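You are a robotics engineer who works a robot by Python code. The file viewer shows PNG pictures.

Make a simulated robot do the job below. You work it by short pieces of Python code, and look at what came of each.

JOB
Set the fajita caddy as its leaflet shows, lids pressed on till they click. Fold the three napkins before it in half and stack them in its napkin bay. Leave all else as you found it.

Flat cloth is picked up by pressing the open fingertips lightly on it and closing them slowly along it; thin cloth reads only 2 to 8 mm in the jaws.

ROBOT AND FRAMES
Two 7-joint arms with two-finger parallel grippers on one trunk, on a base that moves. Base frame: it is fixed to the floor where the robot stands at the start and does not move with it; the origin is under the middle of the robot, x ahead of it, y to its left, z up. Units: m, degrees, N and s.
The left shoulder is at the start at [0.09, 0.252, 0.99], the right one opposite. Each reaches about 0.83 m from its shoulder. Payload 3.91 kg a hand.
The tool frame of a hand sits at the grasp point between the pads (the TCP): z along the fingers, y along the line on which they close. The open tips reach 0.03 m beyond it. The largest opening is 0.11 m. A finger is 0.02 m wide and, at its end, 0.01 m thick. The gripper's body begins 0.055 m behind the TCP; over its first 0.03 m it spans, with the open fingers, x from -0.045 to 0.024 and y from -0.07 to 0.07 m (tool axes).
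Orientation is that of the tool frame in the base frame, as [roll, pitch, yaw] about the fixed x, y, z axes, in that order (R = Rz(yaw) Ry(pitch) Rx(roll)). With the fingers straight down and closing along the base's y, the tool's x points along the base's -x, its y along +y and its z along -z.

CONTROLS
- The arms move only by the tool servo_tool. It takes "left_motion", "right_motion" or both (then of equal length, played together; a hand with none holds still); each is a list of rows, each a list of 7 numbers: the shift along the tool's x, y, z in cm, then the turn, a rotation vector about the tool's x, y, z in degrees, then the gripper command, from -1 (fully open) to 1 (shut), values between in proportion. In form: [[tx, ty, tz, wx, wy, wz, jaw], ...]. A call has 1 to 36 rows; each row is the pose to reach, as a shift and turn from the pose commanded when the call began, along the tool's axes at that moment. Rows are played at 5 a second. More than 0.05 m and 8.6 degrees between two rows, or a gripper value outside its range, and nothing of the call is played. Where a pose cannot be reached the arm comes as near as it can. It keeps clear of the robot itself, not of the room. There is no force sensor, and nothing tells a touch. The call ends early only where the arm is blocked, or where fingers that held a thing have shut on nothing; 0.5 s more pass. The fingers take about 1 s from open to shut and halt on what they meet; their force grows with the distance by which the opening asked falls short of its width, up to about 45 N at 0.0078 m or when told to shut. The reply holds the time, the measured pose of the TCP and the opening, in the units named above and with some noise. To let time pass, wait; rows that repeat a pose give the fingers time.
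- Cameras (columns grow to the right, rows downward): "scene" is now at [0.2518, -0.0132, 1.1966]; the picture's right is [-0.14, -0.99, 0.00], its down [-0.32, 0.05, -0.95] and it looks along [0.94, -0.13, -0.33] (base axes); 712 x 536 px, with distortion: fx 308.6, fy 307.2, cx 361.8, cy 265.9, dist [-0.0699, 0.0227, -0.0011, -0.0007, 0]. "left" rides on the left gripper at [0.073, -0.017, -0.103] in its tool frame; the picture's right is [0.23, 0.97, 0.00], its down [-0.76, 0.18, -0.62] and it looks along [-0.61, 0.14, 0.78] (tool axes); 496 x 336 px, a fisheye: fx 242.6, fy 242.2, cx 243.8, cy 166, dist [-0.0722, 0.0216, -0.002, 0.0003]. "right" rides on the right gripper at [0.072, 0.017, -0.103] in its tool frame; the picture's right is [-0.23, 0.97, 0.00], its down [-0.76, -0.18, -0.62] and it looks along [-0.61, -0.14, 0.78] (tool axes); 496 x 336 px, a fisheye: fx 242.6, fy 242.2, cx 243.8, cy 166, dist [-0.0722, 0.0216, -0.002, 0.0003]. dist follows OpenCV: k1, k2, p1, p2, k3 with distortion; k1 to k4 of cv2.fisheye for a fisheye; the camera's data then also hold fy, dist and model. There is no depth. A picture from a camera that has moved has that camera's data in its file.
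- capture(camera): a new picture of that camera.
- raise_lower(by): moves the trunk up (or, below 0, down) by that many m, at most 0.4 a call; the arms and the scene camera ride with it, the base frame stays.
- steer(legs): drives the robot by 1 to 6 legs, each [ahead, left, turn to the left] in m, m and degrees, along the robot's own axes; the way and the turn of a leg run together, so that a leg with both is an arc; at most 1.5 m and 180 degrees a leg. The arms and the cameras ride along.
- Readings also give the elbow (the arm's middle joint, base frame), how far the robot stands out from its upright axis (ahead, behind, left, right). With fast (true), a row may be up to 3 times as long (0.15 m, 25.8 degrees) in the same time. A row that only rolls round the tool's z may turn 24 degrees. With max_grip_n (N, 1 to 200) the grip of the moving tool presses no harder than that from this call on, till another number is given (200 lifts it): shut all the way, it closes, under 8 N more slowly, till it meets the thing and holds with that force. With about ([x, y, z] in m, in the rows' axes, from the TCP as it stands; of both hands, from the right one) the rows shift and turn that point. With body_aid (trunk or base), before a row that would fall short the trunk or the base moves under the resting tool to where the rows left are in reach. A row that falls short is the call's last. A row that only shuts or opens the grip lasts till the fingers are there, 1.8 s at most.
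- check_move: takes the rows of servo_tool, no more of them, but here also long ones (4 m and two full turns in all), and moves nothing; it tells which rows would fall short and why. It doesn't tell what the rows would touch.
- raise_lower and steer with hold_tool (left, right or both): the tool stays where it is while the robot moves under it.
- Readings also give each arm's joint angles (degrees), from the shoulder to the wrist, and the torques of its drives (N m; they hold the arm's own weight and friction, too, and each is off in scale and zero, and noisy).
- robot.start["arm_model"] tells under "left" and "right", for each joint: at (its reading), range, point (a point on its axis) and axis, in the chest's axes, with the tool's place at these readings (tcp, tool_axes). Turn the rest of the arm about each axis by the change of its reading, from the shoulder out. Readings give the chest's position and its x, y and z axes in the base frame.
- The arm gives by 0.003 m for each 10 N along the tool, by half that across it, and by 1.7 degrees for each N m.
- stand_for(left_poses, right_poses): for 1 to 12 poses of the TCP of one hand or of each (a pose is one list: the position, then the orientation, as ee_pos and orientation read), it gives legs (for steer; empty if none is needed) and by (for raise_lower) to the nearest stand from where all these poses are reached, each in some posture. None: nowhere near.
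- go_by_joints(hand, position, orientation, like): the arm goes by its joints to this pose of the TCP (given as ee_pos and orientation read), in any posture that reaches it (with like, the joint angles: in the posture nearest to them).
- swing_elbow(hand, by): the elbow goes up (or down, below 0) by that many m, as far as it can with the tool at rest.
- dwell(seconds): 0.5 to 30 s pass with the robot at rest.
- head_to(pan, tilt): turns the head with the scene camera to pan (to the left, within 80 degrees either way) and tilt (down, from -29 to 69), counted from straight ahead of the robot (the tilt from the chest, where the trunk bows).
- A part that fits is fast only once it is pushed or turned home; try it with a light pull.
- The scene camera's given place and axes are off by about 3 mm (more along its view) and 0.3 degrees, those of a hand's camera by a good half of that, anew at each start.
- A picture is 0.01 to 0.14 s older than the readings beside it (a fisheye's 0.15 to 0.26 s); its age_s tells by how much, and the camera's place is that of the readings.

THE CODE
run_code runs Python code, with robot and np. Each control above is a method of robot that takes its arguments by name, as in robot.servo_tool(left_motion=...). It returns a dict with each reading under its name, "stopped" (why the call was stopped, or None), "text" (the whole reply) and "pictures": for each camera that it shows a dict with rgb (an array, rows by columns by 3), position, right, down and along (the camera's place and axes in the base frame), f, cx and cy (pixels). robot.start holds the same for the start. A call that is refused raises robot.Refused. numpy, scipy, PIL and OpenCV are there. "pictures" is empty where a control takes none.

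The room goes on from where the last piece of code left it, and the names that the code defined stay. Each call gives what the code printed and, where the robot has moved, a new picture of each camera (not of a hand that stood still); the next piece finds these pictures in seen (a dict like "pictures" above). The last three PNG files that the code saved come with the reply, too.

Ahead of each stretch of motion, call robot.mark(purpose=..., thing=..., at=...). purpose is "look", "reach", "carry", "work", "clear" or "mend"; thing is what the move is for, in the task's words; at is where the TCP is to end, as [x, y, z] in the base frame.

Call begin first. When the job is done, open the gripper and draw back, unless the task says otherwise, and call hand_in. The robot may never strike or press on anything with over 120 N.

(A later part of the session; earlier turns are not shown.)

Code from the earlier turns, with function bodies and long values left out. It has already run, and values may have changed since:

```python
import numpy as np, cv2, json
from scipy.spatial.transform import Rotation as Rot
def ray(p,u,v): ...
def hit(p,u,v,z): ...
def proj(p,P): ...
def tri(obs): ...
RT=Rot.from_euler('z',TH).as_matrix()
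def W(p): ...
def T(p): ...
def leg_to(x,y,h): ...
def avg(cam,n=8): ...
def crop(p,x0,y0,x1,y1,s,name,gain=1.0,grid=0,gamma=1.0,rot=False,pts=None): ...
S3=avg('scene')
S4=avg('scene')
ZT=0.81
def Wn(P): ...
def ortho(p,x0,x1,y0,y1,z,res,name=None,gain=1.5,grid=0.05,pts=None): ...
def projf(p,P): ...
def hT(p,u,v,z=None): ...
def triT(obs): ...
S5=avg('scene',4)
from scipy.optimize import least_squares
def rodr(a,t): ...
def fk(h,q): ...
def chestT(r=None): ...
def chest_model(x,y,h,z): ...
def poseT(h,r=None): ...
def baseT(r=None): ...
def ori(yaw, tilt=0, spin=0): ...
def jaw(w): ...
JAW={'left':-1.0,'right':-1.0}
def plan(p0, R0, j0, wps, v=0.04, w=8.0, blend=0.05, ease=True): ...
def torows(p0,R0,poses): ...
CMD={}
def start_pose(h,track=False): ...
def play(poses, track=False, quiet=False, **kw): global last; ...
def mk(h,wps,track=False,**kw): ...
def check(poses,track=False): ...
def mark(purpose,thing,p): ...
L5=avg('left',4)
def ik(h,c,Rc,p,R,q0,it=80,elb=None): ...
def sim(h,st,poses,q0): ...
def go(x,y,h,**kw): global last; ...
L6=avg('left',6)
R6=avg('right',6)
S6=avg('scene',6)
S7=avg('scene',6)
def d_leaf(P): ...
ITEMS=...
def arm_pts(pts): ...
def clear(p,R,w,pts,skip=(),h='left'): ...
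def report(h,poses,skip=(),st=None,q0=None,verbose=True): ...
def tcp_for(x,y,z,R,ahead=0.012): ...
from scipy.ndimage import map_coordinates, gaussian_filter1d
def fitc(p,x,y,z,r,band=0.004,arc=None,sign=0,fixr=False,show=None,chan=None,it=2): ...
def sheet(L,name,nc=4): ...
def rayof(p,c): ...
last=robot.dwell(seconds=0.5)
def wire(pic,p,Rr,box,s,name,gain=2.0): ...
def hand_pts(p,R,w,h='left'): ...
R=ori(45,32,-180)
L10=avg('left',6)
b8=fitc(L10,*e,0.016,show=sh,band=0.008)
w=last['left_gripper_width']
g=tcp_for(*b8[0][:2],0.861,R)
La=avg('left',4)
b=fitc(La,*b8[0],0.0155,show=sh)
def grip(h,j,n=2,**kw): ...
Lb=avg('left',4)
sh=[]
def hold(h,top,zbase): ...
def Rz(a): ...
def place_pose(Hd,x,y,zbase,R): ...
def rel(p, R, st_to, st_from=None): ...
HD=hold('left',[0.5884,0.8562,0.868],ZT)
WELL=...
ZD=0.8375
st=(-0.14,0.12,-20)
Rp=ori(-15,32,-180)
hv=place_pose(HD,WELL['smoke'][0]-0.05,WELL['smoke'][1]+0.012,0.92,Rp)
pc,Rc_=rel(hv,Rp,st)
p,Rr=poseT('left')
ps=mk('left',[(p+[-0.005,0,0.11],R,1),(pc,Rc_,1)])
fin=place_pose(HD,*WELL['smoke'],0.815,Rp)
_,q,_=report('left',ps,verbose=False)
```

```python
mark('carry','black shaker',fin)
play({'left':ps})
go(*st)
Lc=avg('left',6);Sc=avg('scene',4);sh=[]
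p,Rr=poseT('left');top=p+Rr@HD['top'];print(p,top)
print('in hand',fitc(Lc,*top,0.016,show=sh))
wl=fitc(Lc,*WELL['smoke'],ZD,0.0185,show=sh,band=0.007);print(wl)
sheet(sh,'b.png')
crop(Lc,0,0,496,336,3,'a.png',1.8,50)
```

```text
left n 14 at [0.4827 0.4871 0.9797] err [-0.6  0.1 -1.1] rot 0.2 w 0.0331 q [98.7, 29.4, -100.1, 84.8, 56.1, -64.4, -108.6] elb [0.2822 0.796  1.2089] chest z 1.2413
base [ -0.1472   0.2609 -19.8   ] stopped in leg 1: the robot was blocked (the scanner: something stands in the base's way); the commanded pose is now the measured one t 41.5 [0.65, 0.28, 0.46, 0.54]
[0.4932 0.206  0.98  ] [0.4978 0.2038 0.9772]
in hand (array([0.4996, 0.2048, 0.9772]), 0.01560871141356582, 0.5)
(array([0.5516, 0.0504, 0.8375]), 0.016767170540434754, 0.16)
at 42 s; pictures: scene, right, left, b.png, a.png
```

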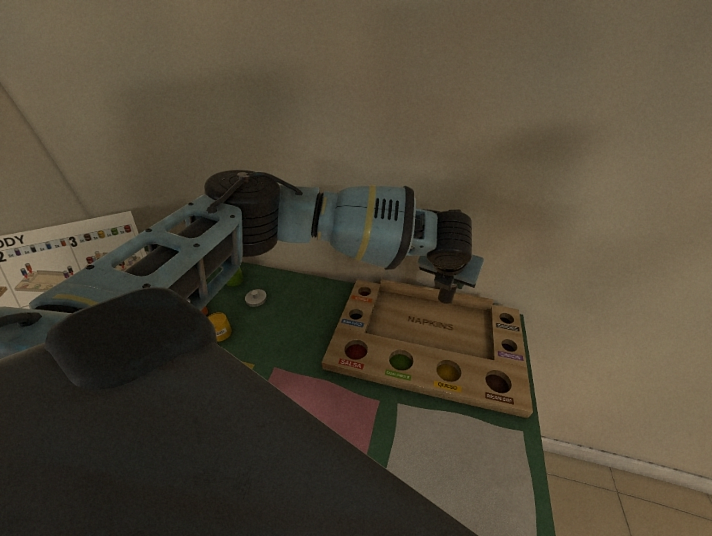

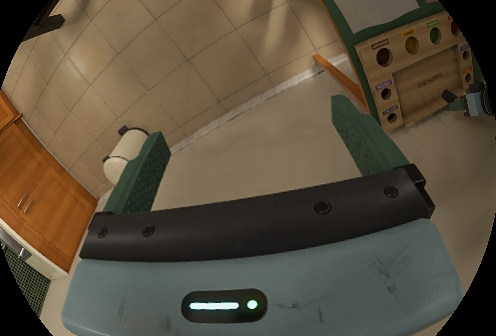

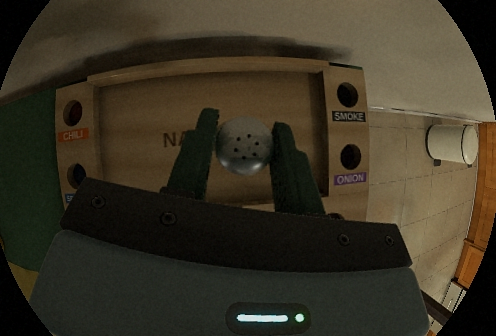

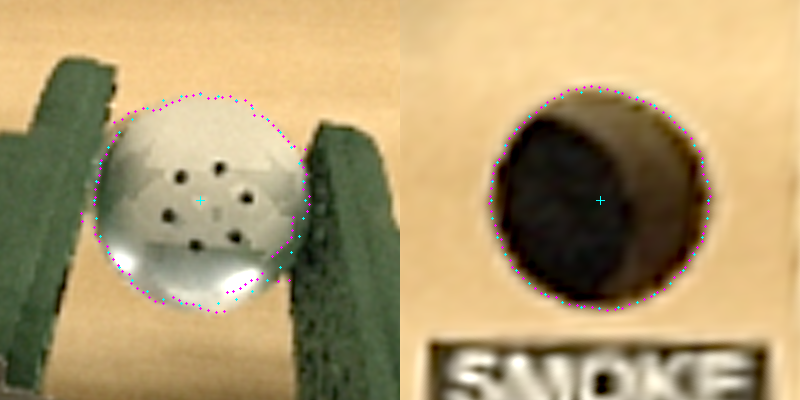

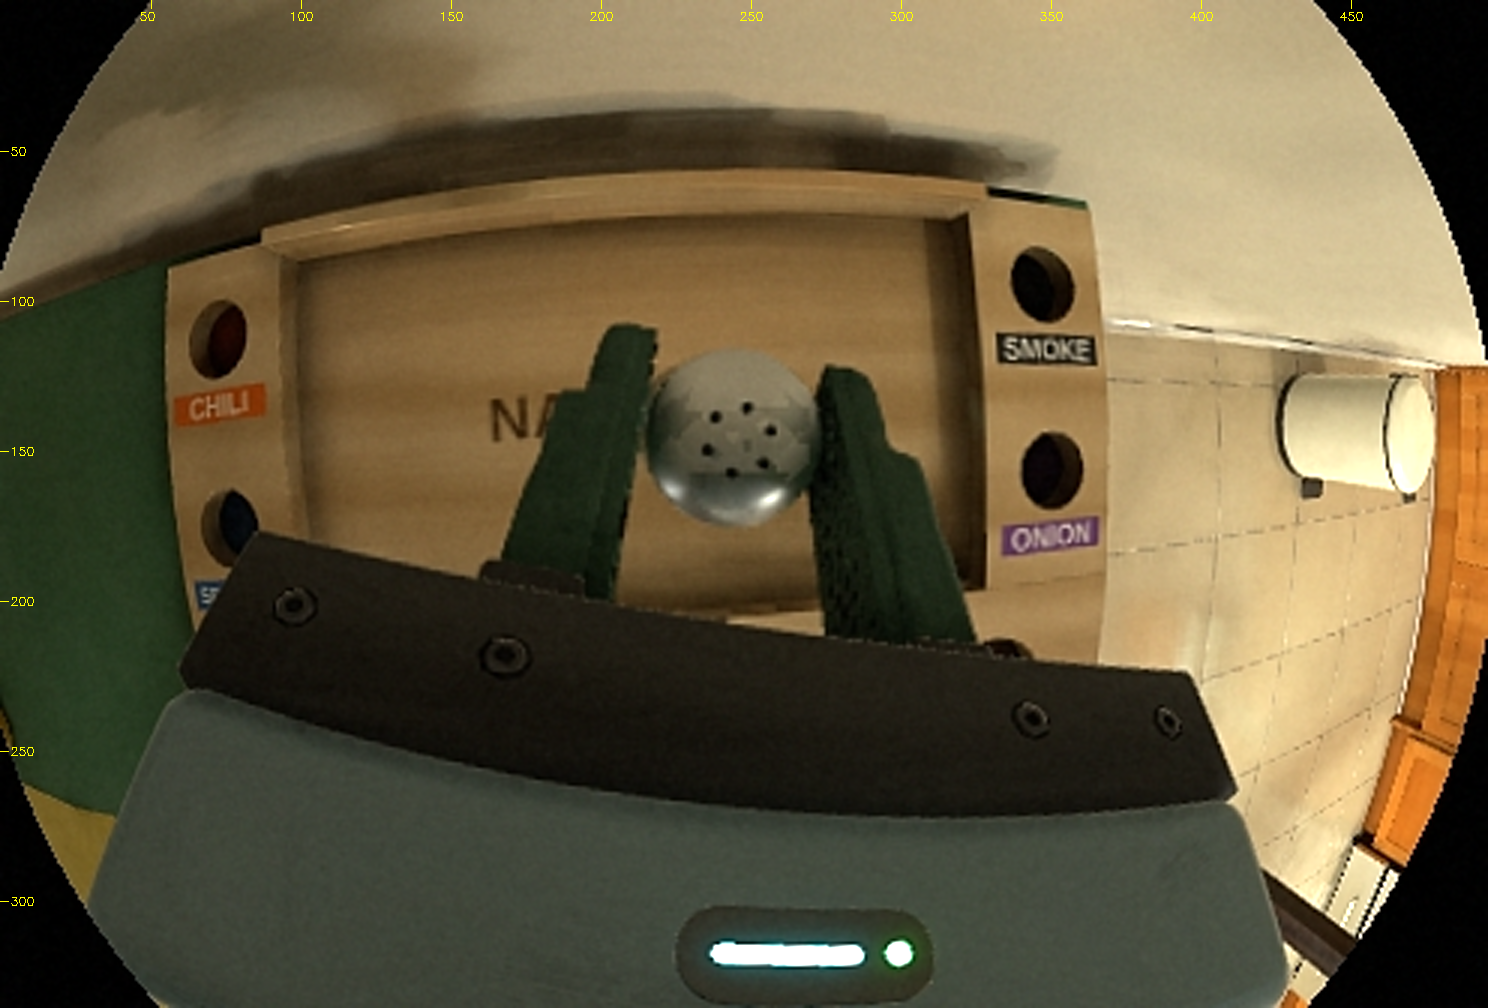

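```python
mark('carry','black shaker',fin)
go(-0.175,0.265,-45,hold_tool='left')
print(poseT('left')[0],last['left_joint angles'])
Rp=ori(-25,32,-180)
hv=place_pose(HD,WELL['smoke'][0]-0.045,WELL['smoke'][1]+0.02,0.865,Rp)
fin=place_pose(HD,*WELL['smoke'],0.815,Rp)
ps=mk('left',[(hv+[0,0.03,0.03],Rp,1),(hv,Rp,1)])
report('left',ps+[(fin,Rp,1)]);print(check({'left':ps+[(fin,Rp,1)]}))
```

```text
base [ -0.1763   0.2616 -45.2   ] None t 45.9 [0.55, 0.28, 0.62, 0.54]
[0.4917 0.2043 0.9795] [98.3, 67.7, -100.5, 106.7, 51.1, -67.6, -99.8]
{'leafH': (0.659, 0), 'leafA': (0.42, 0), 'wall': (0.051, 5), 'item': (0.345, 0, 'yellow')} ikerr 0.0002 q [  88.   37. -101.   61.   58.  -48. -117.] elb [0.338 0.353 1.158]
every row is in reach
at 46 s; pictures: scene, right
```

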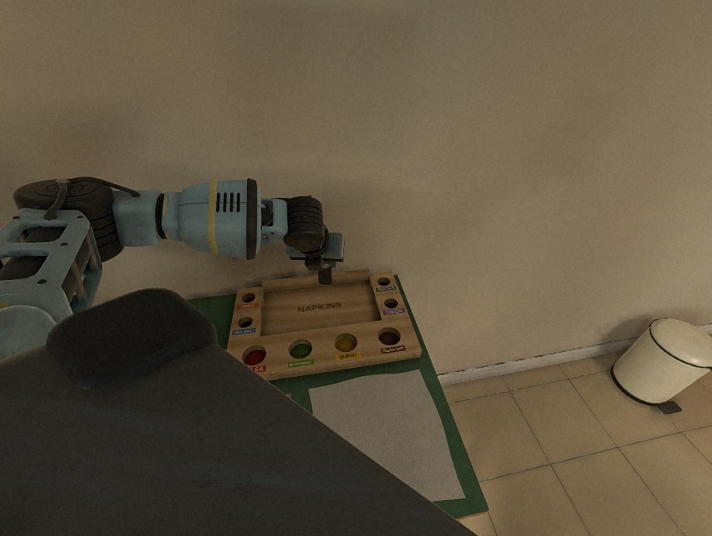

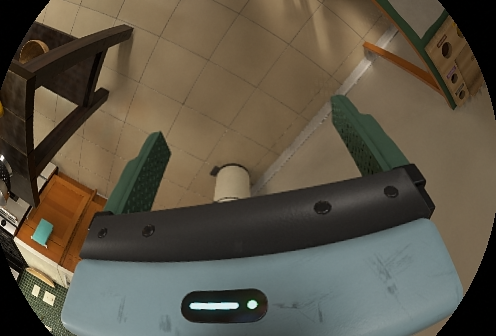

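```python
Ld0=avg('left',6)
play({'left':ps})
Ld=avg('left',8);sh=[]
p,Rr=poseT('left');top=p+Rr@HD['top'];print(p,top)
print('in hand',fitc(Ld,*top,0.016,show=sh))
wl=fitc(Ld,0.5516,0.0504,ZD,0.0172,show=sh,band=0.005);print(wl)
w0=fitc(Ld0,0.5516,0.0504,ZD,0.0172,show=sh,band=0.005);print(w0)
print(triT([rayof(Ld,wl[0]),rayof(Ld0,w0[0])]))
sheet(sh,'b.png')
crop(Ld,0,0,496,336,3,'a.png',1.8,50)
```

```text
left n 5 at [0.5053 0.0732 0.9256] err [ 0.4  0.2 -0.2] rot 0.2 w 0.0331 q [92.4, 45.9, -99.4, 82.4, 52.6, -58.1, -107.9] elb [0.351  0.4022 1.184 ] chest z 1.2407
[0.5053 0.0732 0.9256] [0.5094 0.0702 0.9228]
in hand (array([0.5108, 0.071 , 0.9228]), 0.015901912927126755, 0.22)
(array([0.551 , 0.0459, 0.8375]), 0.014754629364772412, 0.54)
(array([0.5511, 0.0505, 0.8375]), 0.016750755052009923, 0.16)
(array([0.5527, 0.044 , 0.8272]), array([0.0002, 0.0002]))
at 47 s; pictures: scene, left, b.png, a.png
```

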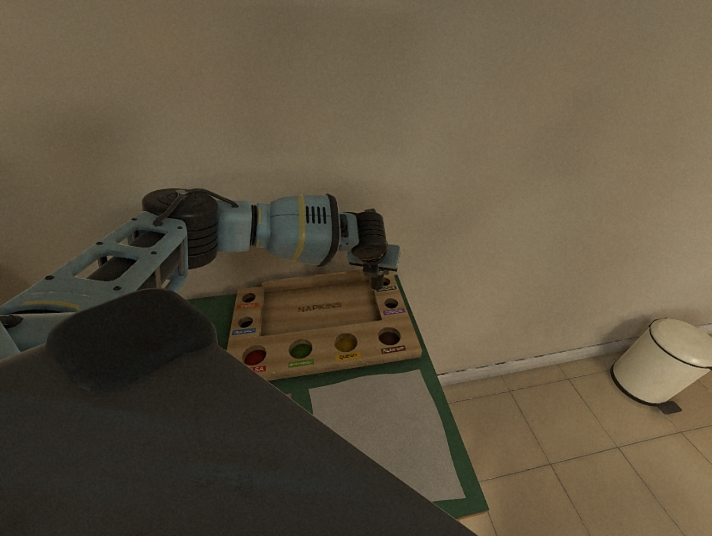

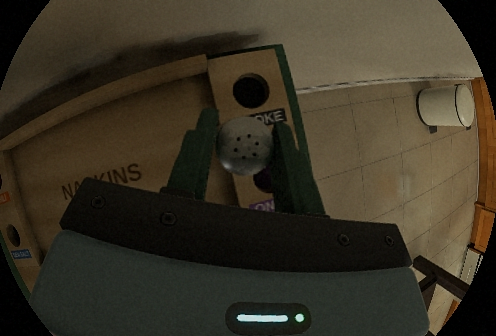

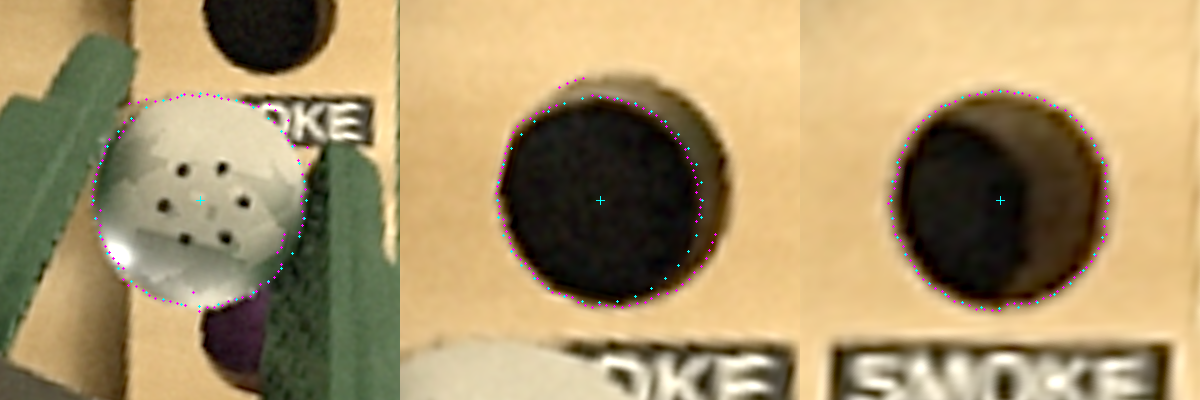

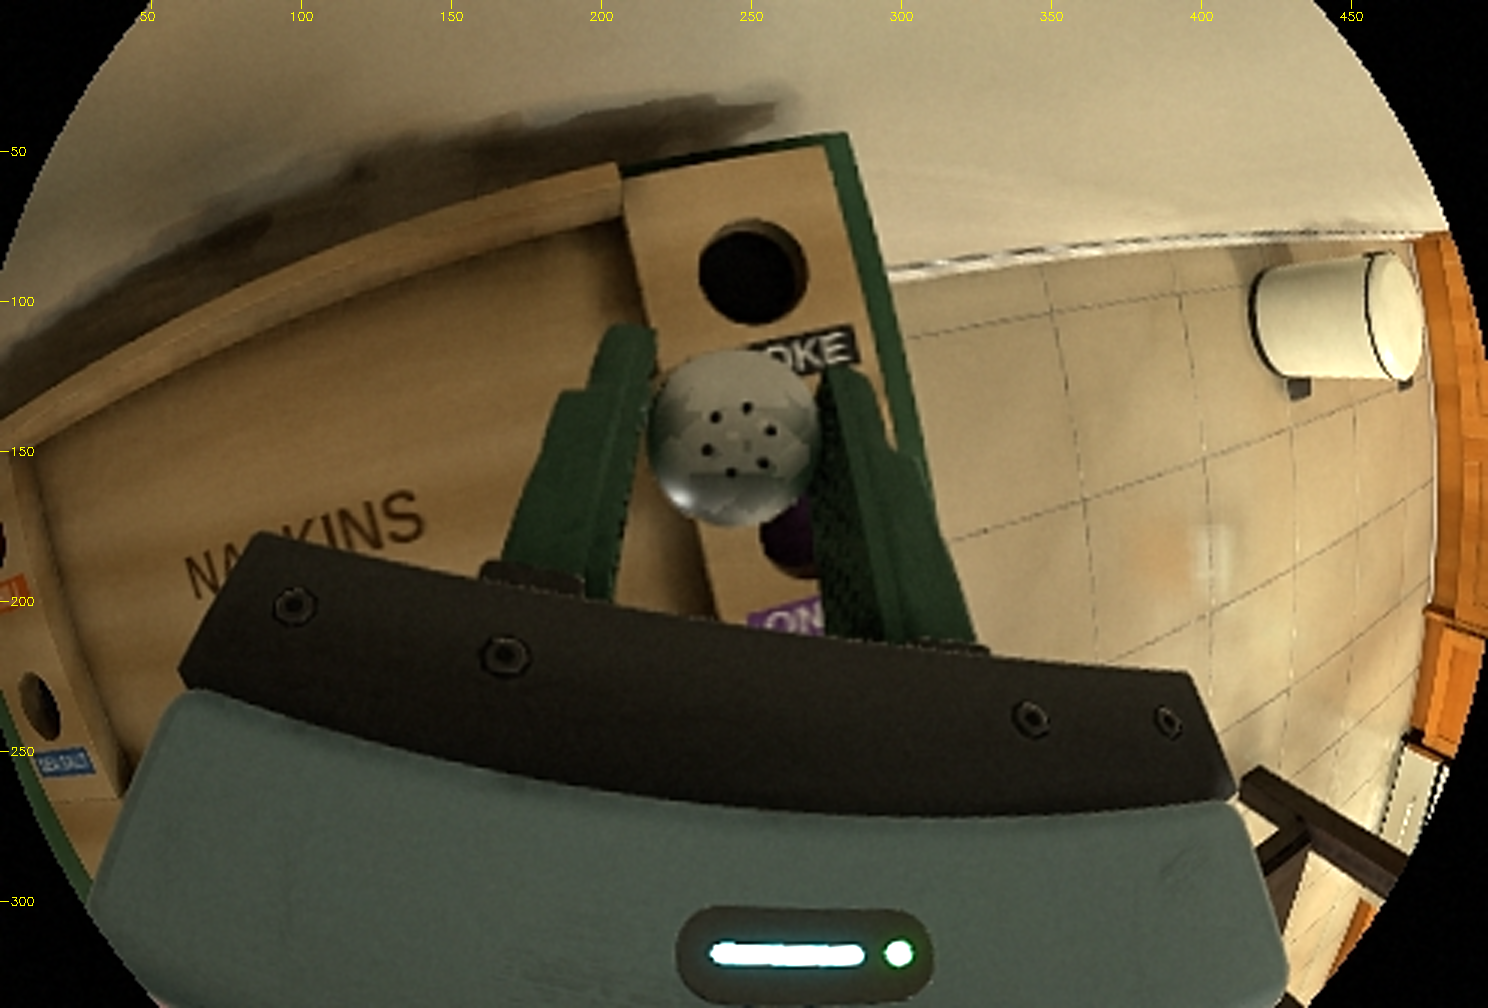

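```python
def fitw(p,x,y,z,r,band=0.005,arc=None,fixr=False,show=None,frac=0.25,it=3):
    im=p.get('rgbf',p['rgb']).astype(np.float32);im=(im[...,0]*.5+im[...,1]*.5)
    th=np.radians(np.arange(0,360,4) if arc is None else np.concatenate([np.arange(a,b,3) for a,b in arc]))
    for k in range(it):
        rr=r+np.linspace(-band,band,61)
        P=np.stack([x+np.outer(np.cos(th),rr),y+np.outer(np.sin(th),rr),np.full((len(th),len(rr)),z)],-1)
        uv=projf(p,Wn(P.reshape(-1,3)))
        V=map_coordinates(im,[uv[:,1],uv[:,0]],order=3,mode='nearest').reshape(len(th),len(rr))
        g=gaussian_filter1d(V,1.5,axis=1,order=1);E=[]
        for a in range(len(th)):
            gg=g[a];pk=[i for i in range(2,59) if gg[i]>=gg[i-1] and gg[i]>gg[i+1] and gg[i]>frac*gg.max()]
            if pk: E.append(P[a,pk[-1],:2])
        E=np.array(E)
        f=lambda a:(np.linalg.norm(E-a[:2],axis=1)-(r if fixr else a[2]))
        s=least_squares(f,[x,y,r],loss='cauchy',f_scale=0.0003);x,y=s.x[:2]
        if not fixr: r=s.x[2]
        band=max(band*0.6,0.0025)
    res=np.abs(np.linalg.norm(E-[x,y],axis=1)-r)
    if show is not None:
        m=r+0.014;raw,xs,ys=ortho(p,x-m,x+m,y-m,y+m,z,2*m/400,None,grid=0)
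        v=np.ascontiguousarray((np.clip(raw/np.percentile(raw,99.5),0,1)**0.7*255).astype(np.uint8)[:400,:400]);k=400/(2*m)
        for e in E: cv2.circle(v,(int((y+m-e[1])*k),int((x+m-e[0])*k)),1,(255,0,255),-1)
        for t in np.radians(np.arange(0,360,10)): cv2.circle(v,(int((m-r*np.sin(t))*k),int((m-r*np.cos(t))*k)),1,(0,255,255),-1)
        show.append(v)
    return np.array([x,y,z]),float(r),round(float(np.median(res))*1000,2)
sh=[]
wl=fitw(Ld,0.5525,0.044,ZD,0.0168,show=sh);w0=fitw(Ld0,0.5511,0.0505,ZD,0.0168,show=sh);print(wl,w0)
print(triT([rayof(Ld,wl[0]),rayof(Ld0,w0[0])]))
s1=fitw(Ld,*hT(Ld,13,235,ZD),0.0168,show=sh);s0=fitw(Ld0,*hT(Ld0,76.5,176,ZD),0.0168,show=sh);print(s1,s0);print(triT([rayof(Ld,s1[0]),rayof(Ld0,s0[0])]))
print('chili',fitw(Ld0,*hT(Ld0,72.5,112.5,ZD),0.0168),'onion',fitw(Ld0,*hT(Ld0,350,156,ZD),0.0168))
for nm,P_ in dict(L6=L6,R6=R6,S7=S7,S5=S5,S4=S4,S3=S3,S6=S6).items():
    print(nm,[ (n,np.round(np.r_[f[0][:2],f[1]],4).tolist()) for n in (('salsa','bean','smoke','chili') if nm!='L6' else ('salsa','guac','bean')) for f in [fitw(P_,*WELL[n],ZD,0.026 if n in('salsa','guac','bean') else 0.017,band=0.007,frac=0.5)]])
sheet(sh,'b.png')
```

```text
(array([0.5524, 0.0437, 0.8375]), 0.016733966191436314, 0.16) (array([0.5511, 0.0505, 0.8375]), 0.01670812098177041, 0.17)
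(array([0.5544, 0.0406, 0.8217]), array([0.0004, 0.0004]))
(array([0.4749, 0.3995, 0.8375]), 0.017050167281129115, 0.35) (array([0.4726, 0.4072, 0.8375]), 0.017220479804252117, 0.3)
(array([0.472 , 0.4145, 0.8273]), array([0.0006, 0.0006]))
chili (array([0.5548, 0.4065, 0.8375]), 0.017209496830677875, 0.16) onion (array([0.4706, 0.0511, 0.8375]), 0.016779697917532928, 0.16)
L6 [('salsa', [0.3768, 0.3914, 0.0258]), ('guac', [0.3765, 0.2912, 0.0257]), ('bean', [0.3679, 0.0805, 0.0294])]
R6 [('salsa', [0.3656, 0.3843, 0.0263]), ('bean', [0.3641, 0.0768, 0.0258]), ('smoke', [0.5478, 0.0462, 0.0169]), ('chili', [0.5499, 0.4136, 0.0173])]
S7 [('salsa', [0.3728, 0.3889, 0.0265]), ('bean', [0.3717, 0.0787, 0.0266]), ('smoke', [0.5583, 0.0477, 0.0178]), ('chili', [0.5595, 0.4182, 0.0178])]
S5 [('salsa', [0.3696, 0.3924, 0.0265]), ('bean', [0.3674, 0.0839, 0.0265]), ('smoke', [0.553, 0.0533, 0.0175]), ('chili', [0.5562, 0.4218, 0.0177])]
S4 [('salsa', [0.3738, 0.3893, 0.0267]), ('bean', [0.3733, 0.0774, 0.0268]), ('smoke', [0.5611, 0.0464, 0.0175]), ('chili', [0.5612, 0.4187, 0.0175])]
S3 [('salsa', [0.3711, 0.3889, 0.0266]), ('bean', [0.3711, 0.0781, 0.0269]), ('smoke', [0.5589, 0.0465, 0.0177]), ('chili', [0.558, 0.4181, 0.0179])]
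S6 [('salsa', [0.373, 0.3888, 0.0265]), ('bean', [0.3714, 0.0799, 0.0265]), ('smoke', [0.5575, 0.0489, 0.0175]), ('chili', [0.5597, 0.4178, 0.0176])]
at 47 s; pictures: b.png
```

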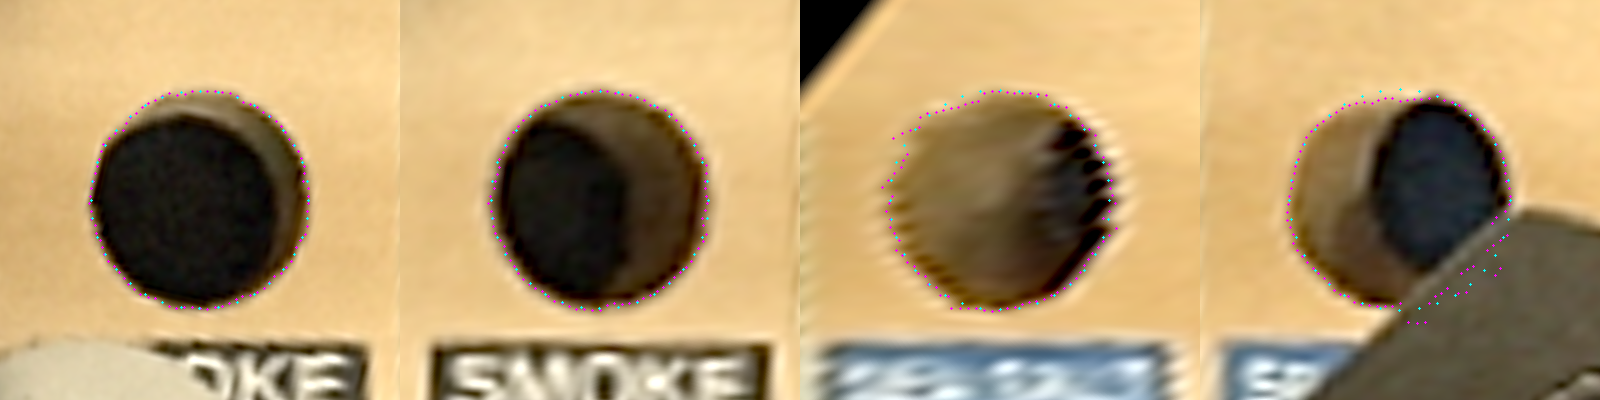

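```python
from scipy.ndimage import gaussian_filter, minimum_filter
def holes(p,x,y,z,m=0.0115):
    res=0.0001;raw,xs,ys=ortho(p,x-m,x+m,y-m,y+m,z,res,None,grid=0)
    g=np.log(raw.sum(2).clip(5));d=gaussian_filter(g,6)-gaussian_filter(g,16)
    mn=(minimum_filter(d,25)==d);I,J=np.nonzero(mn);k=np.hypot(xs[I]-x,ys[J]-y)<m*0.9;I,J=I[k],J[k];o=np.argsort(d[I,J])[:6]
    P=np.c_[xs[I[o]],ys[J[o]]];c=P.mean(0);rr=np.linalg.norm(P-c,axis=1)
    return np.r_[c,z],float(rr.mean()),round(float(rr.std())*1000,2)
for z in (0.864,0.868,0.872,0.876):
    print(z,holes(L10,0.5889,0.8569,z),holes(La,0.5875,0.8579,z),holes(Lb,0.5884,0.8562,z))
print(holes(Ld,*top))
print(HD)
# deck plane from the wells seen in one picture
def pnp(p,pairs):
    obj=np.array([[*WM[n],0] for n,_ in pairs]);dirs=np.array([ray(p,*uv)[1] for _,uv in pairs])@RT;o=T(p['position'])
    def f(a):
        X=Rot.from_rotvec(a[:3]).apply(obj-obj.mean(0))+a[3:]-o;X/=np.linalg.norm(X,axis=1)[:,None];return (X-dirs).ravel()
    s=least_squares(f,np.r_[0,0,0,obj.mean(0)[:2],0.83]);return np.degrees(s.x[:3]),s.x[3:]-obj.mean(0),np.abs(s.fun).max()*242
WM=dict(chili=[0.557,0.419],salt=[0.475,0.419],smoke=[0.557,0.048],onion=[0.475,0.048])
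for P_ in (Ld0,Lc):
    prs=[]
    for n,uv in dict(chili=(72.5,112.5),salt=(76.5,176),smoke=(347,94),onion=(350,156)).items():
        f=fitw(P_,*hT(P_,*uv,0.8265),0.0174,arc=[(0,170),(280,360)] if n=='salt' else None,fixr=(n=='salt'));print(n,f);prs.append((n,projf(P_,W(f[0]))[0]))
    print(pnp(P_,prs))
```

```text
0.864 (array([0.5894, 0.8563, 0.864 ]), 0.006048755371471201, 0.02) (array([0.5879, 0.8571, 0.864 ]), 0.006173738608718539, 0.05) (array([0.5891, 0.855 , 0.864 ]), 0.006204134647341294, 0.06)
0.868 (array([0.5891, 0.8566, 0.868 ]), 0.005937536797651157, 0.07) (array([0.5876, 0.8574, 0.868 ]), 0.005974302654788967, 0.07) (array([0.5888, 0.8554, 0.868 ]), 0.005996221102045544, 0.06)
0.872 (array([0.5887, 0.8568, 0.872 ]), 0.005808887715759055, 0.04) (array([0.5873, 0.8578, 0.872 ]), 0.0057854221639489474, 0.05) (array([0.5885, 0.8559, 0.872 ]), 0.005831831525971416, 0.06)
0.876 (array([0.5884, 0.8571, 0.876 ]), 0.005676602889438188, 0.05) (array([0.587 , 0.8582, 0.876 ]), 0.005605622582901973, 0.07) (array([0.5882, 0.8563, 0.876 ]), 0.005638700282751852, 0.06)
(array([0.5102, 0.0705, 0.9228]), 0.005991348202508874, 0.07)
{'top': array([0.0027, 0.001 , 0.005 ]), 'up': array([ 0.5284, -0.    , -0.849 ]), 'H': 0.05799999999999994, 'R0': array([[ 0.6003,  0.7071,  0.3737],
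       [ 0.6003, -0.7071,  0.3737],
       [ 0.5284, -0.    , -0.849 ]])}
chili (array([0.5569, 0.4142, 0.8265]), 0.017913740074300535, 0.16)
salt (array([0.4711, 0.4156, 0.8265]), 0.0174, 0.35)
smoke (array([0.5531, 0.0436, 0.8265]), 0.017395274011649274, 0.18)
onion (array([0.4692, 0.0443, 0.8265]), 0.017470310609611475, 0.16)
(array([ 0.8908,  0.2104, -0.4163]), array([-0.0034, -0.006 ,  0.8269]), np.float64(1.0452121258993556))
chili (array([0.5574, 0.4136, 0.8265]), 0.01791738924890194, 0.15)
salt (array([0.472 , 0.415 , 0.8265]), 0.0174, 0.24)
smoke (array([0.5535, 0.0435, 0.8265]), 0.017427584443911827, 0.16)
onion (array([0.4697, 0.044 , 0.8265]), 0.01736806529138359, 0.16)
(array([ 0.693 ,  0.277 , -0.4666]), array([-0.0028, -0.006 ,  0.8266]), np.float64(0.9832769968577816))
at 47 s; pictures: none, as the robot has not moved
```

```python
ZD=0.8265;ZTL=0.7995
CAMT={}
def camtool(h,pic,r=None):
    p,Rr=poseT(h,r);Rc=RT.T@np.array([pic['right'],pic['down'],pic['along']]).T
    return Rr.T@(T(pic['position'])-p),Rr.T@Rc
def inhand(pic,top,H):
    p,Rr=poseT('left');return dict(top=Rr.T@(np.array(top)-p),H=H)
hh=holes(Ld,0.5101,0.0709,0.9263);print(hh)
HD=inhand(Ld,hh[0],0.072)
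wl=fitw(Ld,0.5538,0.0415,ZD,0.0176);print(wl)
tx,ty=wl[0][0],wl[0][1]-0.0002
def settle(h,tgt,R,j,tol=0.0003,n=2,dz=True):
    for i in range(n):
        p,Rr=poseT(h);e=tgt-p
        if np.linalg.norm(e[:2])<tol: break
        pc,Rc=CMD[h];play({h:[(pc+e,Rc,j)]},track=True)
a=place_pose(HD,tx,ty,ZD+0.004,Rp)
ps=mk('left',[(a+[0,0,0.012],Rp,1),(a,Rp,1)],v=0.025,blend=0.01)
play({'left':ps})
def bottom(h='left'):
    p,Rr=poseT(h);up=Rr@(Rp.T@np.array([0,0,1.]));return p+Rr@HD['top']-up*HD['H']
print('bottom',bottom(),tx,ty)
Le=avg('left',4);Se=avg('scene',4)
crop(Le,120,40,380,240,4,'a.png',2.2,20)
crop(Se,350,230,430,320,10,'b.png',2.2,10)
```

```text
(array([0.5105, 0.0709, 0.9263]), 0.005843993068773256, 0.04)
(array([0.5541, 0.0415, 0.8265]), 0.017592207630768818, 0.16)
left n 4 at [0.5492 0.0433 0.9017] err [ 0.3 -0.4 -0.1] rot 0.3 w 0.0331 q [90.4, 36.4, -99.8, 62.0, 59.0, -51.1, -118.0] elb [0.3393 0.3504 1.1689] chest z 1.2413
bottom [0.5544 0.0413 0.8304] 0.5540611539666609 0.04132475826613873
at 49 s; pictures: scene, left, a.png, b.png
```

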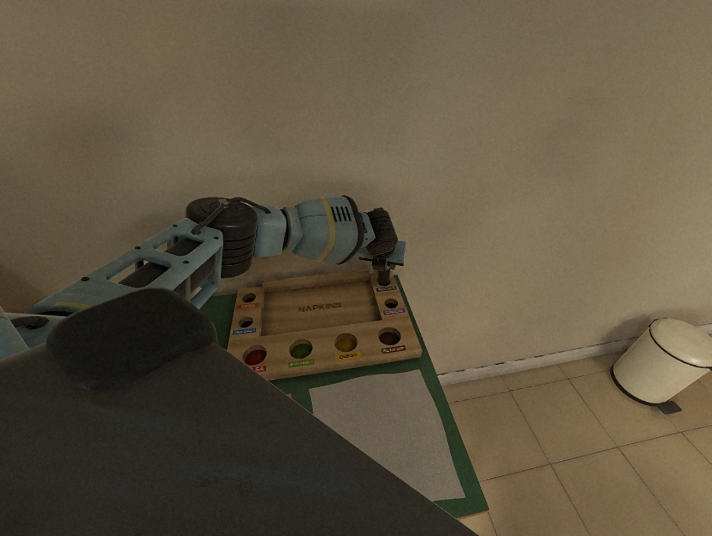

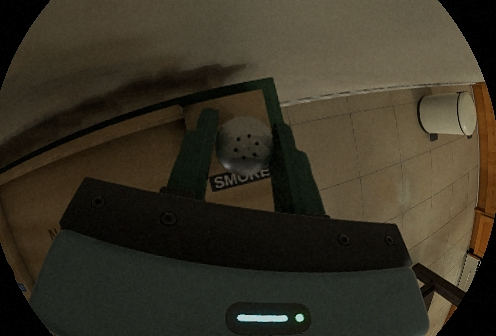

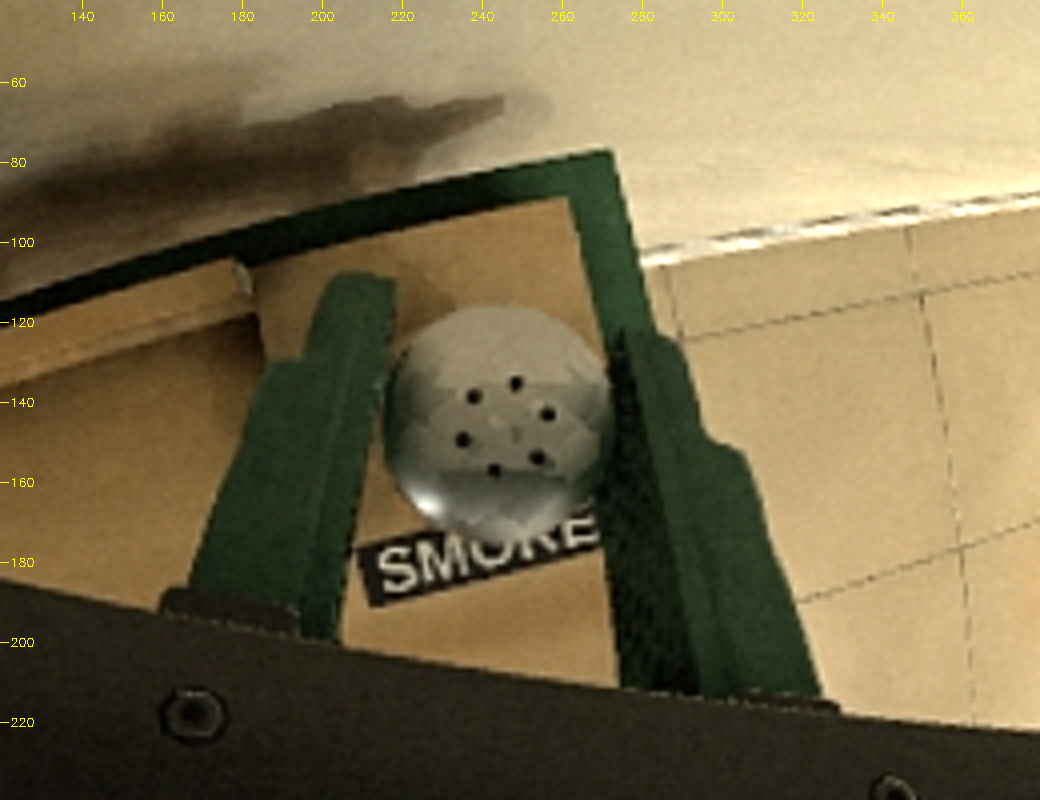

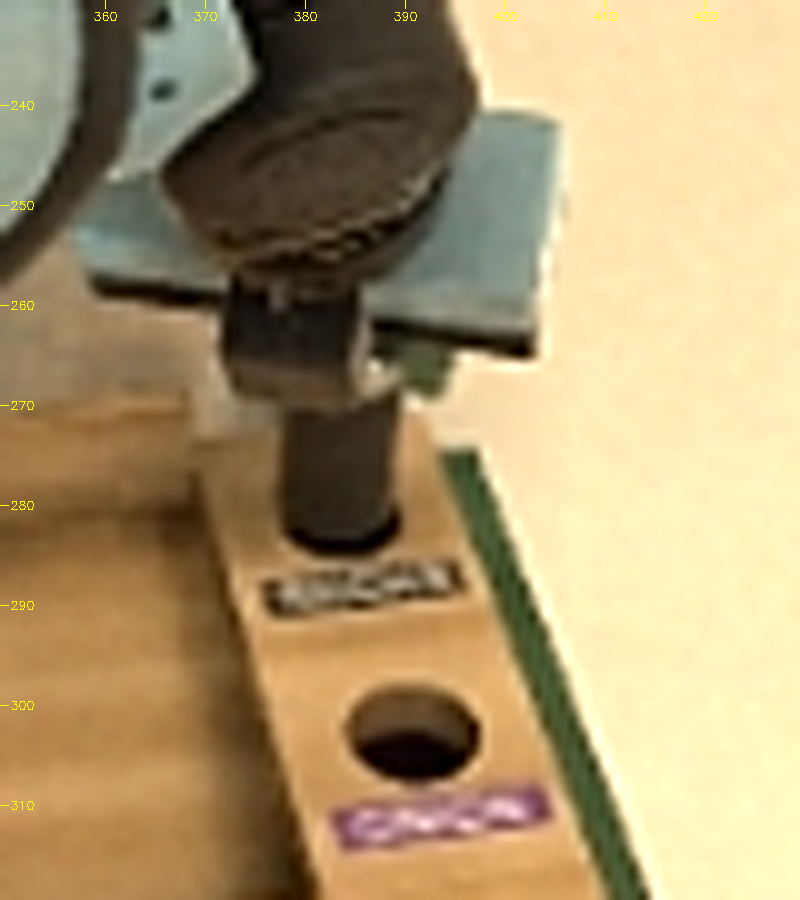

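```python
def tq(h='left'): return np.array(last[h+'_joint torques'])
def down(dz,h='left',step=0.005,dxy=(0,0),**kw):
    pc,Rc=CMD[h];n=max(1,int(np.ceil(abs(dz)/step)))
    t0=tq(h);play({h:[(pc+np.array([dxy[0],dxy[1],-dz])*(i+1)/n,Rc,JAW[h]) for i in range(n)]},track=True,**kw);print('dtorque',tq(h)-t0)
down(0.010)
print('bottom',bottom())
Lf=avg('left',4);Sf=avg('scene',4)
p,Rr=poseT('left');print(holes(Lf,*(p+Rr@HD['top'])),p+Rr@HD['top'])
crop(Sf,350,230,430,320,10,'b.png',2.2,10)
```

```text
left n 2 at [0.5481 0.0429 0.8912] err [-0.8 -0.7 -0.6] rot 0.1 w 0.0331 q [89.3, 35.9, -99.8, 61.1, 58.5, -49.9, -117.8] elb [0.3379 0.3477 1.163 ] chest z 1.2413
dtorque [ 0.4   1.75 -0.36 -0.46 -0.13 -0.53 -0.08]
bottom [0.5532 0.0407 0.8199]
(array([0.5532, 0.0403, 0.8919]), 0.0058825223499901795, 0.06) [0.5533 0.0406 0.8919]
at 50 s; pictures: scene, left, b.png
```

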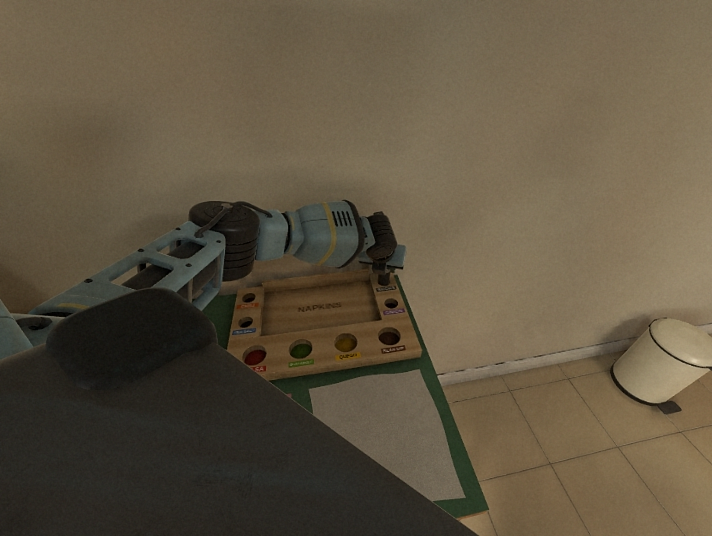

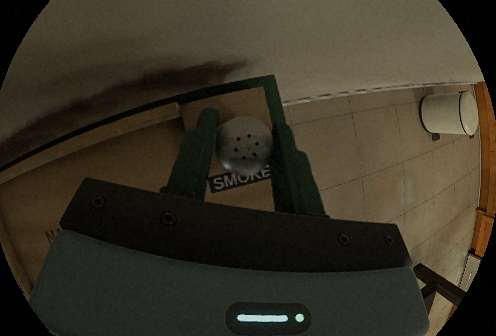

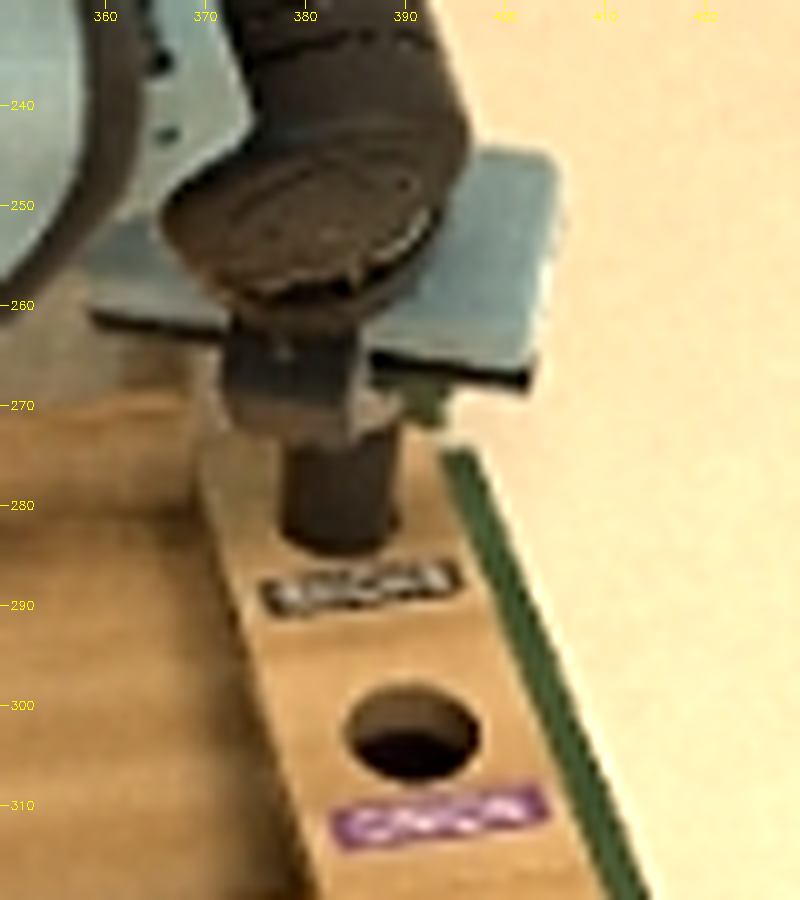

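```python
down(0.017,dxy=(0.0005,0.0005))
print('bottom',bottom())
Lf=avg('left',4)
p,Rr=poseT('left');print(holes(Lf,*(p+Rr@HD['top'])),p+Rr@HD['top'])
```

```text
left n 4 at [0.5489 0.0432 0.8812] err [-0.6 -0.9  6.4] rot 0.3 w 0.0331 q [87.9, 35.0, -99.5, 58.8, 58.4, -48.3, -118.2] elb [0.3352 0.3447 1.1569] chest z 1.2417
dtorque [-7.66  0.02 -2.93  0.05  0.21 -0.07  0.07]
bottom [0.554  0.0406 0.8099]
(array([0.5541, 0.0406, 0.8819]), 0.005835930803214431, 0.03) [0.554  0.0409 0.8819]
at 51 s; pictures: scene, left
```

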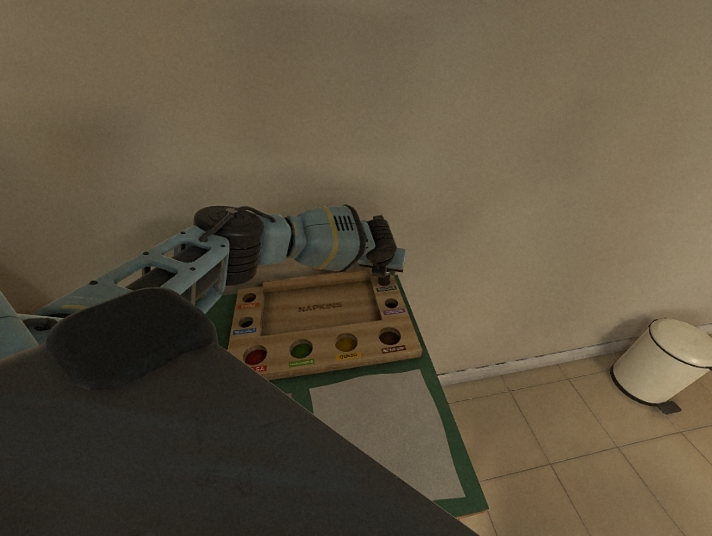

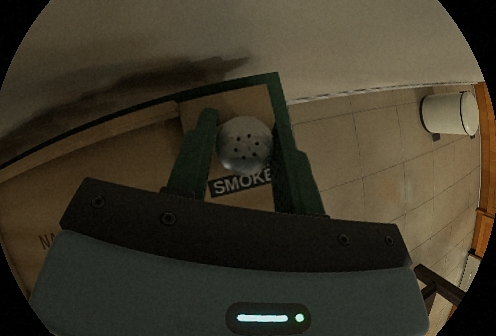

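```python
ITEMS['black']=[0.554,0.042,0.017,0.883]
for n in ITEMS:
    if n!='black': ITEMS[n][3]-=0.006
pu=fitc(L6,*hT(L6,124,68,0.869),0.016);og=fitc(L6,*hT(L6,114,41,0.869),0.016);ye=fitc(L6,*hT(L6,159,48,0.851),0.025);print(pu,og,ye)
Rg=ori(45,32,-180);g=tcp_for(0.317,0.812,0.861,Rg)
pc,Rc=CMD['left'];p,Rr=poseT('left');p0=np.r_[pc[:2],p[2]-0.0005]
tr=plan(p0,Rp,jaw(.056),[(p0+[-0.005,0.002,0.09],Rp,jaw(.056)),(np.array([0.42,0.45,1.0]),ori(10,32,-180),jaw(.056)),(g+[0,-0.02,0.10],Rg,jaw(.056)),(g+[0,0,0.055],Rg,jaw(.056))],v=0.045)
report('left',tr+[(g,Rg,jaw(.056))],skip=('purple','black'))
o=sim('left',(*baseT(),1.241),tr,last['left_joint angles'])
for x in o[::2]: print(x[0].round(),x[2][3].round(2))
print(check({'left':tr+[(g,Rg,jaw(.056))]},True))
```

```text
(array([0.328 , 0.8108, 0.869 ]), 0.01648155284226918, 0.28) (array([0.3918, 0.8195, 0.869 ]), 0.016318767099094866, 0.24) (array([0.3496, 0.7305, 0.851 ]), 0.025783903993248446, 0.26)
{'leafH': (0.048, 22), 'leafA': (0.194, 22), 'wall': (0.053, 0), 'item': (0.017, 22, 'orange')} ikerr 0.0001 q [  99.  141. -129.  106.   36.  -40.  -89.] elb [0.011 0.759 1.237]
[  91.   38.  -99.   64.   58.  -52. -118.] [0.34 0.35 1.17]
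[  97.   46.  -99.   78.   58.  -60. -114.] [0.35 0.4  1.2 ]
[  98.   59. -100.   96.   54.  -67. -102.] [0.35 0.47 1.21]
[  99.   72. -101.  111.   50.  -71.  -94.] [0.33 0.54 1.22]
[  99.   85. -101.  122.   48.  -74.  -90.] [0.29 0.61 1.23]
[  98.  100. -102.  130.   47.  -75.  -89.] [0.24 0.68 1.23]
[  97.  114. -103.  135.   46.  -72.  -90.] [0.17 0.72 1.24]
[  95.  127. -105.  135.   44.  -67.  -92.] [0.09 0.75 1.25]
[  94.  138. -107.  131.   45.  -61.  -95.] [0.03 0.75 1.27]
[  89.  145. -109.  124.   47.  -52.  -96.] [-0.    0.75  1.29]
[  87.  144. -117.  113.   46.  -41.  -93.] [-0.    0.75  1.29]
every row is in reach
at 51 s; pictures: scene
```

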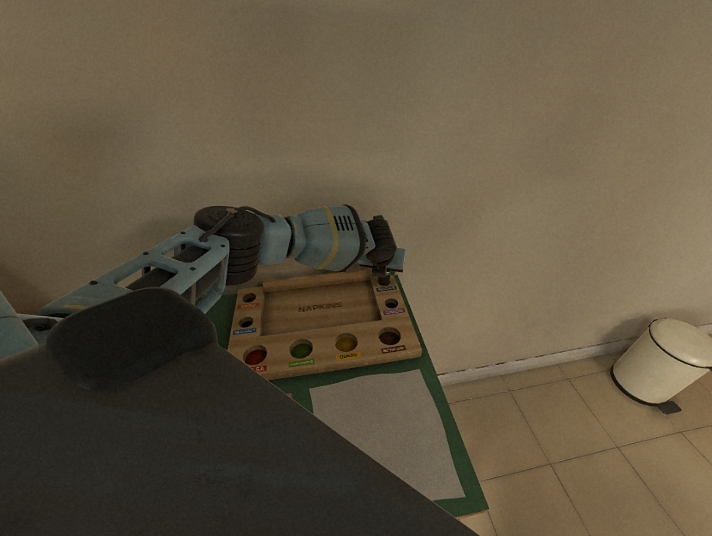

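```python
def release(h,w,ease=True):
    # take the load off, then open the fingers to w
    pc,Rc=CMD[h];p,Rr=poseT(h);p0=np.r_[pc[:2],max(pc[2],p[2]-0.001)]
    play({h:[(p0,Rc,JAW[h]),(p0,Rc,jaw(w))]},track=True,quiet=True);return p0
ITEMS['purple'][:2]=[0.322,0.811];ITEMS['orange'][:2]=[0.386,0.8195];ITEMS['yellow'][:2]=[0.346,0.731]
Rg=ori(45,20,-180);g=tcp_for(0.322,0.811,0.857,Rg)
mark('clear','black shaker',p0+[0,0,0.09])
p0=release('left',0.056);print(last['left_gripper_width'])
tr=mk('left',[(p0+[-0.005,0.002,0.09],Rp,jaw(.056)),(np.array([0.46,0.45,1.0]),ori(10,26,-180),jaw(.056)),(g+[0.02,-0.03,0.11],Rg,jaw(.054)),(g+[0,0,0.055],Rg,jaw(.054))],track=True,v=0.046,blend=0.04)
report('left',tr+[(g,Rg,jaw(.054))],skip=('purple','black'))
mark('reach','purple shaker',g)
play({'left':tr},track=True)
Lg=avg('left',6);sh=[]
c=fitc(Lg,0.322,0.811,0.868,0.016,show=sh,band=0.008);print(c,holes(Lg,*c[0][:2],0.8715))
crop(Lg,0,0,496,336,2,'a.png',2.0,50)
```

```text
0.0562
{'leafH': (0.045, 21), 'leafA': (0.165, 21), 'wall': (0.053, 0), 'item': (0.019, 21, 'yellow')} ikerr 0.0001 q [ 106.  142. -123.   99.   61.  -48. -117.] elb [0.009 0.757 1.206]
left n 21 at [0.3183 0.808  0.9252] err [-0.8 -0.1  1.9] rot 0.2 w 0.053 q [88.2, 140.2, -115.6, 104.2, 70.7, -42.4, -114.0] elb [0.0228 0.7546 1.285 ] chest z 1.241
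(array([0.3209, 0.8137, 0.868 ]), 0.0161902337505123, 0.18) (array([0.3209, 0.8136, 0.8715]), 0.005856682474353094, 0.12)
at 56 s; pictures: scene, left, a.png
```

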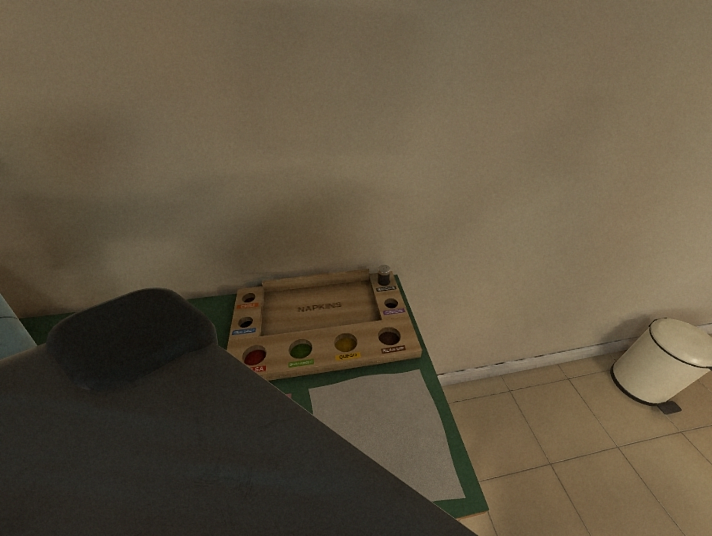

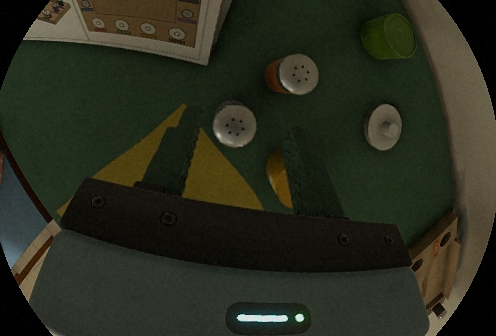

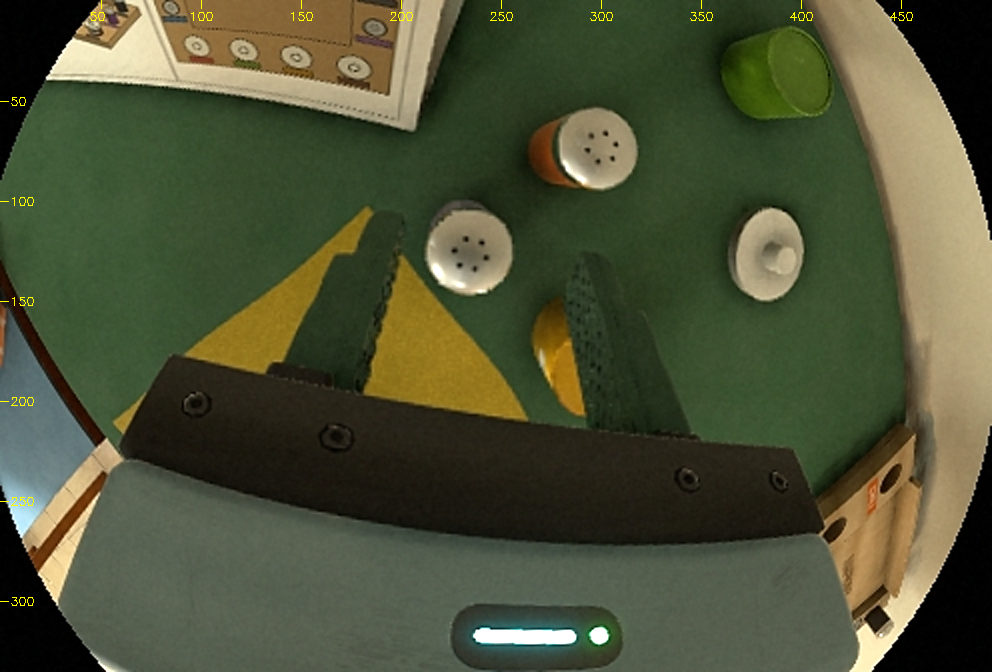

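```python
def gpose(x,y,z,R,ahead=0.012): return tcp_for(x,y,z,R,ahead)-R[:,1]*0.0012
def take_shaker(name,xy,Rg,z=0.857):
    global HD
    g=gpose(*xy,z,Rg)
    ps=mk('left',[(g,Rg,JAW['left'])],v=0.035)+[(g,Rg,1.0)]
    play({'left':ps},max_grip_n=25)
    pic=avg('left',4);hh=holes(pic,*xy,0.8715)
    z=T(pic['position'])[2];print('holes',hh,'z by ring',z-(z-0.8715)*0.00582/hh[1])
    HD=inhand(pic,hh[0],0.072);print(HD);ITEMS.pop(name,None);return pic
mark('reach','purple shaker',g)
Lh=take_shaker('purple',[0.3209,0.8136],Rg)
assert 0.028<last['left_gripper_width']<0.038
Rp=ori(-25,20,-180)
WELL.update(onion=[0.4705,0.0418],chili=[0.556,0.413],salt=[0.472,0.414])
def hover_for(n,Rp,back=0.045,h=0.02):
    f=Rp[:,2]*[1,1,0];f=f/np.linalg.norm(f);xy=np.array(WELL[n])-f[:2]*back
    return place_pose(HD,*xy,ZD+h,Rp)
hv=hover_for('onion',Rp);p,Rr=poseT('left')
tr=mk('left',[(p+[0,0,0.10],Rg,1),(np.array([0.44,0.45,0.985]),ori(10,20,-180),1),(hv+[0,0.05,0.035],Rp,1),(hv,Rp,1)],v=0.046,blend=0.04)
report('left',tr)
mark('carry','purple shaker',place_pose(HD,*WELL['onion'],0.81,Rp))
play({'left':tr})
Li=avg('left',6);sh=[]
wl=fitw(Li,*WELL['onion'],ZD,0.0176,show=sh);print(wl)
p,Rr=poseT('left');print(holes(Li,*(p+Rr@HD['top'])),p+Rr@HD['top'])
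sheet(sh,'b.png')
```

```text
left n 3 at [0.3171 0.8116 0.8678] err [-0.   0.1 -0.5] rot 0.2 w 0.033 q [90.8, 134.0, -126.1, 98.5, 65.8, -34.6, -107.9] elb [0.0536 0.7547 1.265 ] chest z 1.2405
holes (array([0.3204, 0.8134, 0.8715]), 0.00590357275285109, 0.03) z by ring 0.8731732747779264
{'top': array([ 0.0046,  0.001 , -0.0023]), 'H': 0.072}
{'leafH': (0.063, 0), 'leafA': (0.176, 0), 'wall': (0.143, 12), 'item': (0.034, 0, 'orange')} ikerr 0.0001 q [  82.   43.  -82.   88.   56.  -75. -111.] elb [0.341 0.394 1.142]
left n 21 at [0.4285 0.0631 0.9159] err [ 1.6 -0.2  1.1] rot 0.5 w 0.033 q [79.5, 42.7, -79.3, 87.9, 54.2, -75.8, -111.6] elb [0.3385 0.3943 1.1361] chest z 1.2416
(array([0.4689, 0.0379, 0.8265]), 0.017358072290329256, 0.16)
(array([0.4325, 0.0614, 0.9196]), 0.00591315499925048, 0.03) [0.4313 0.0606 0.9196]
at 63 s; pictures: scene, left, b.png
```

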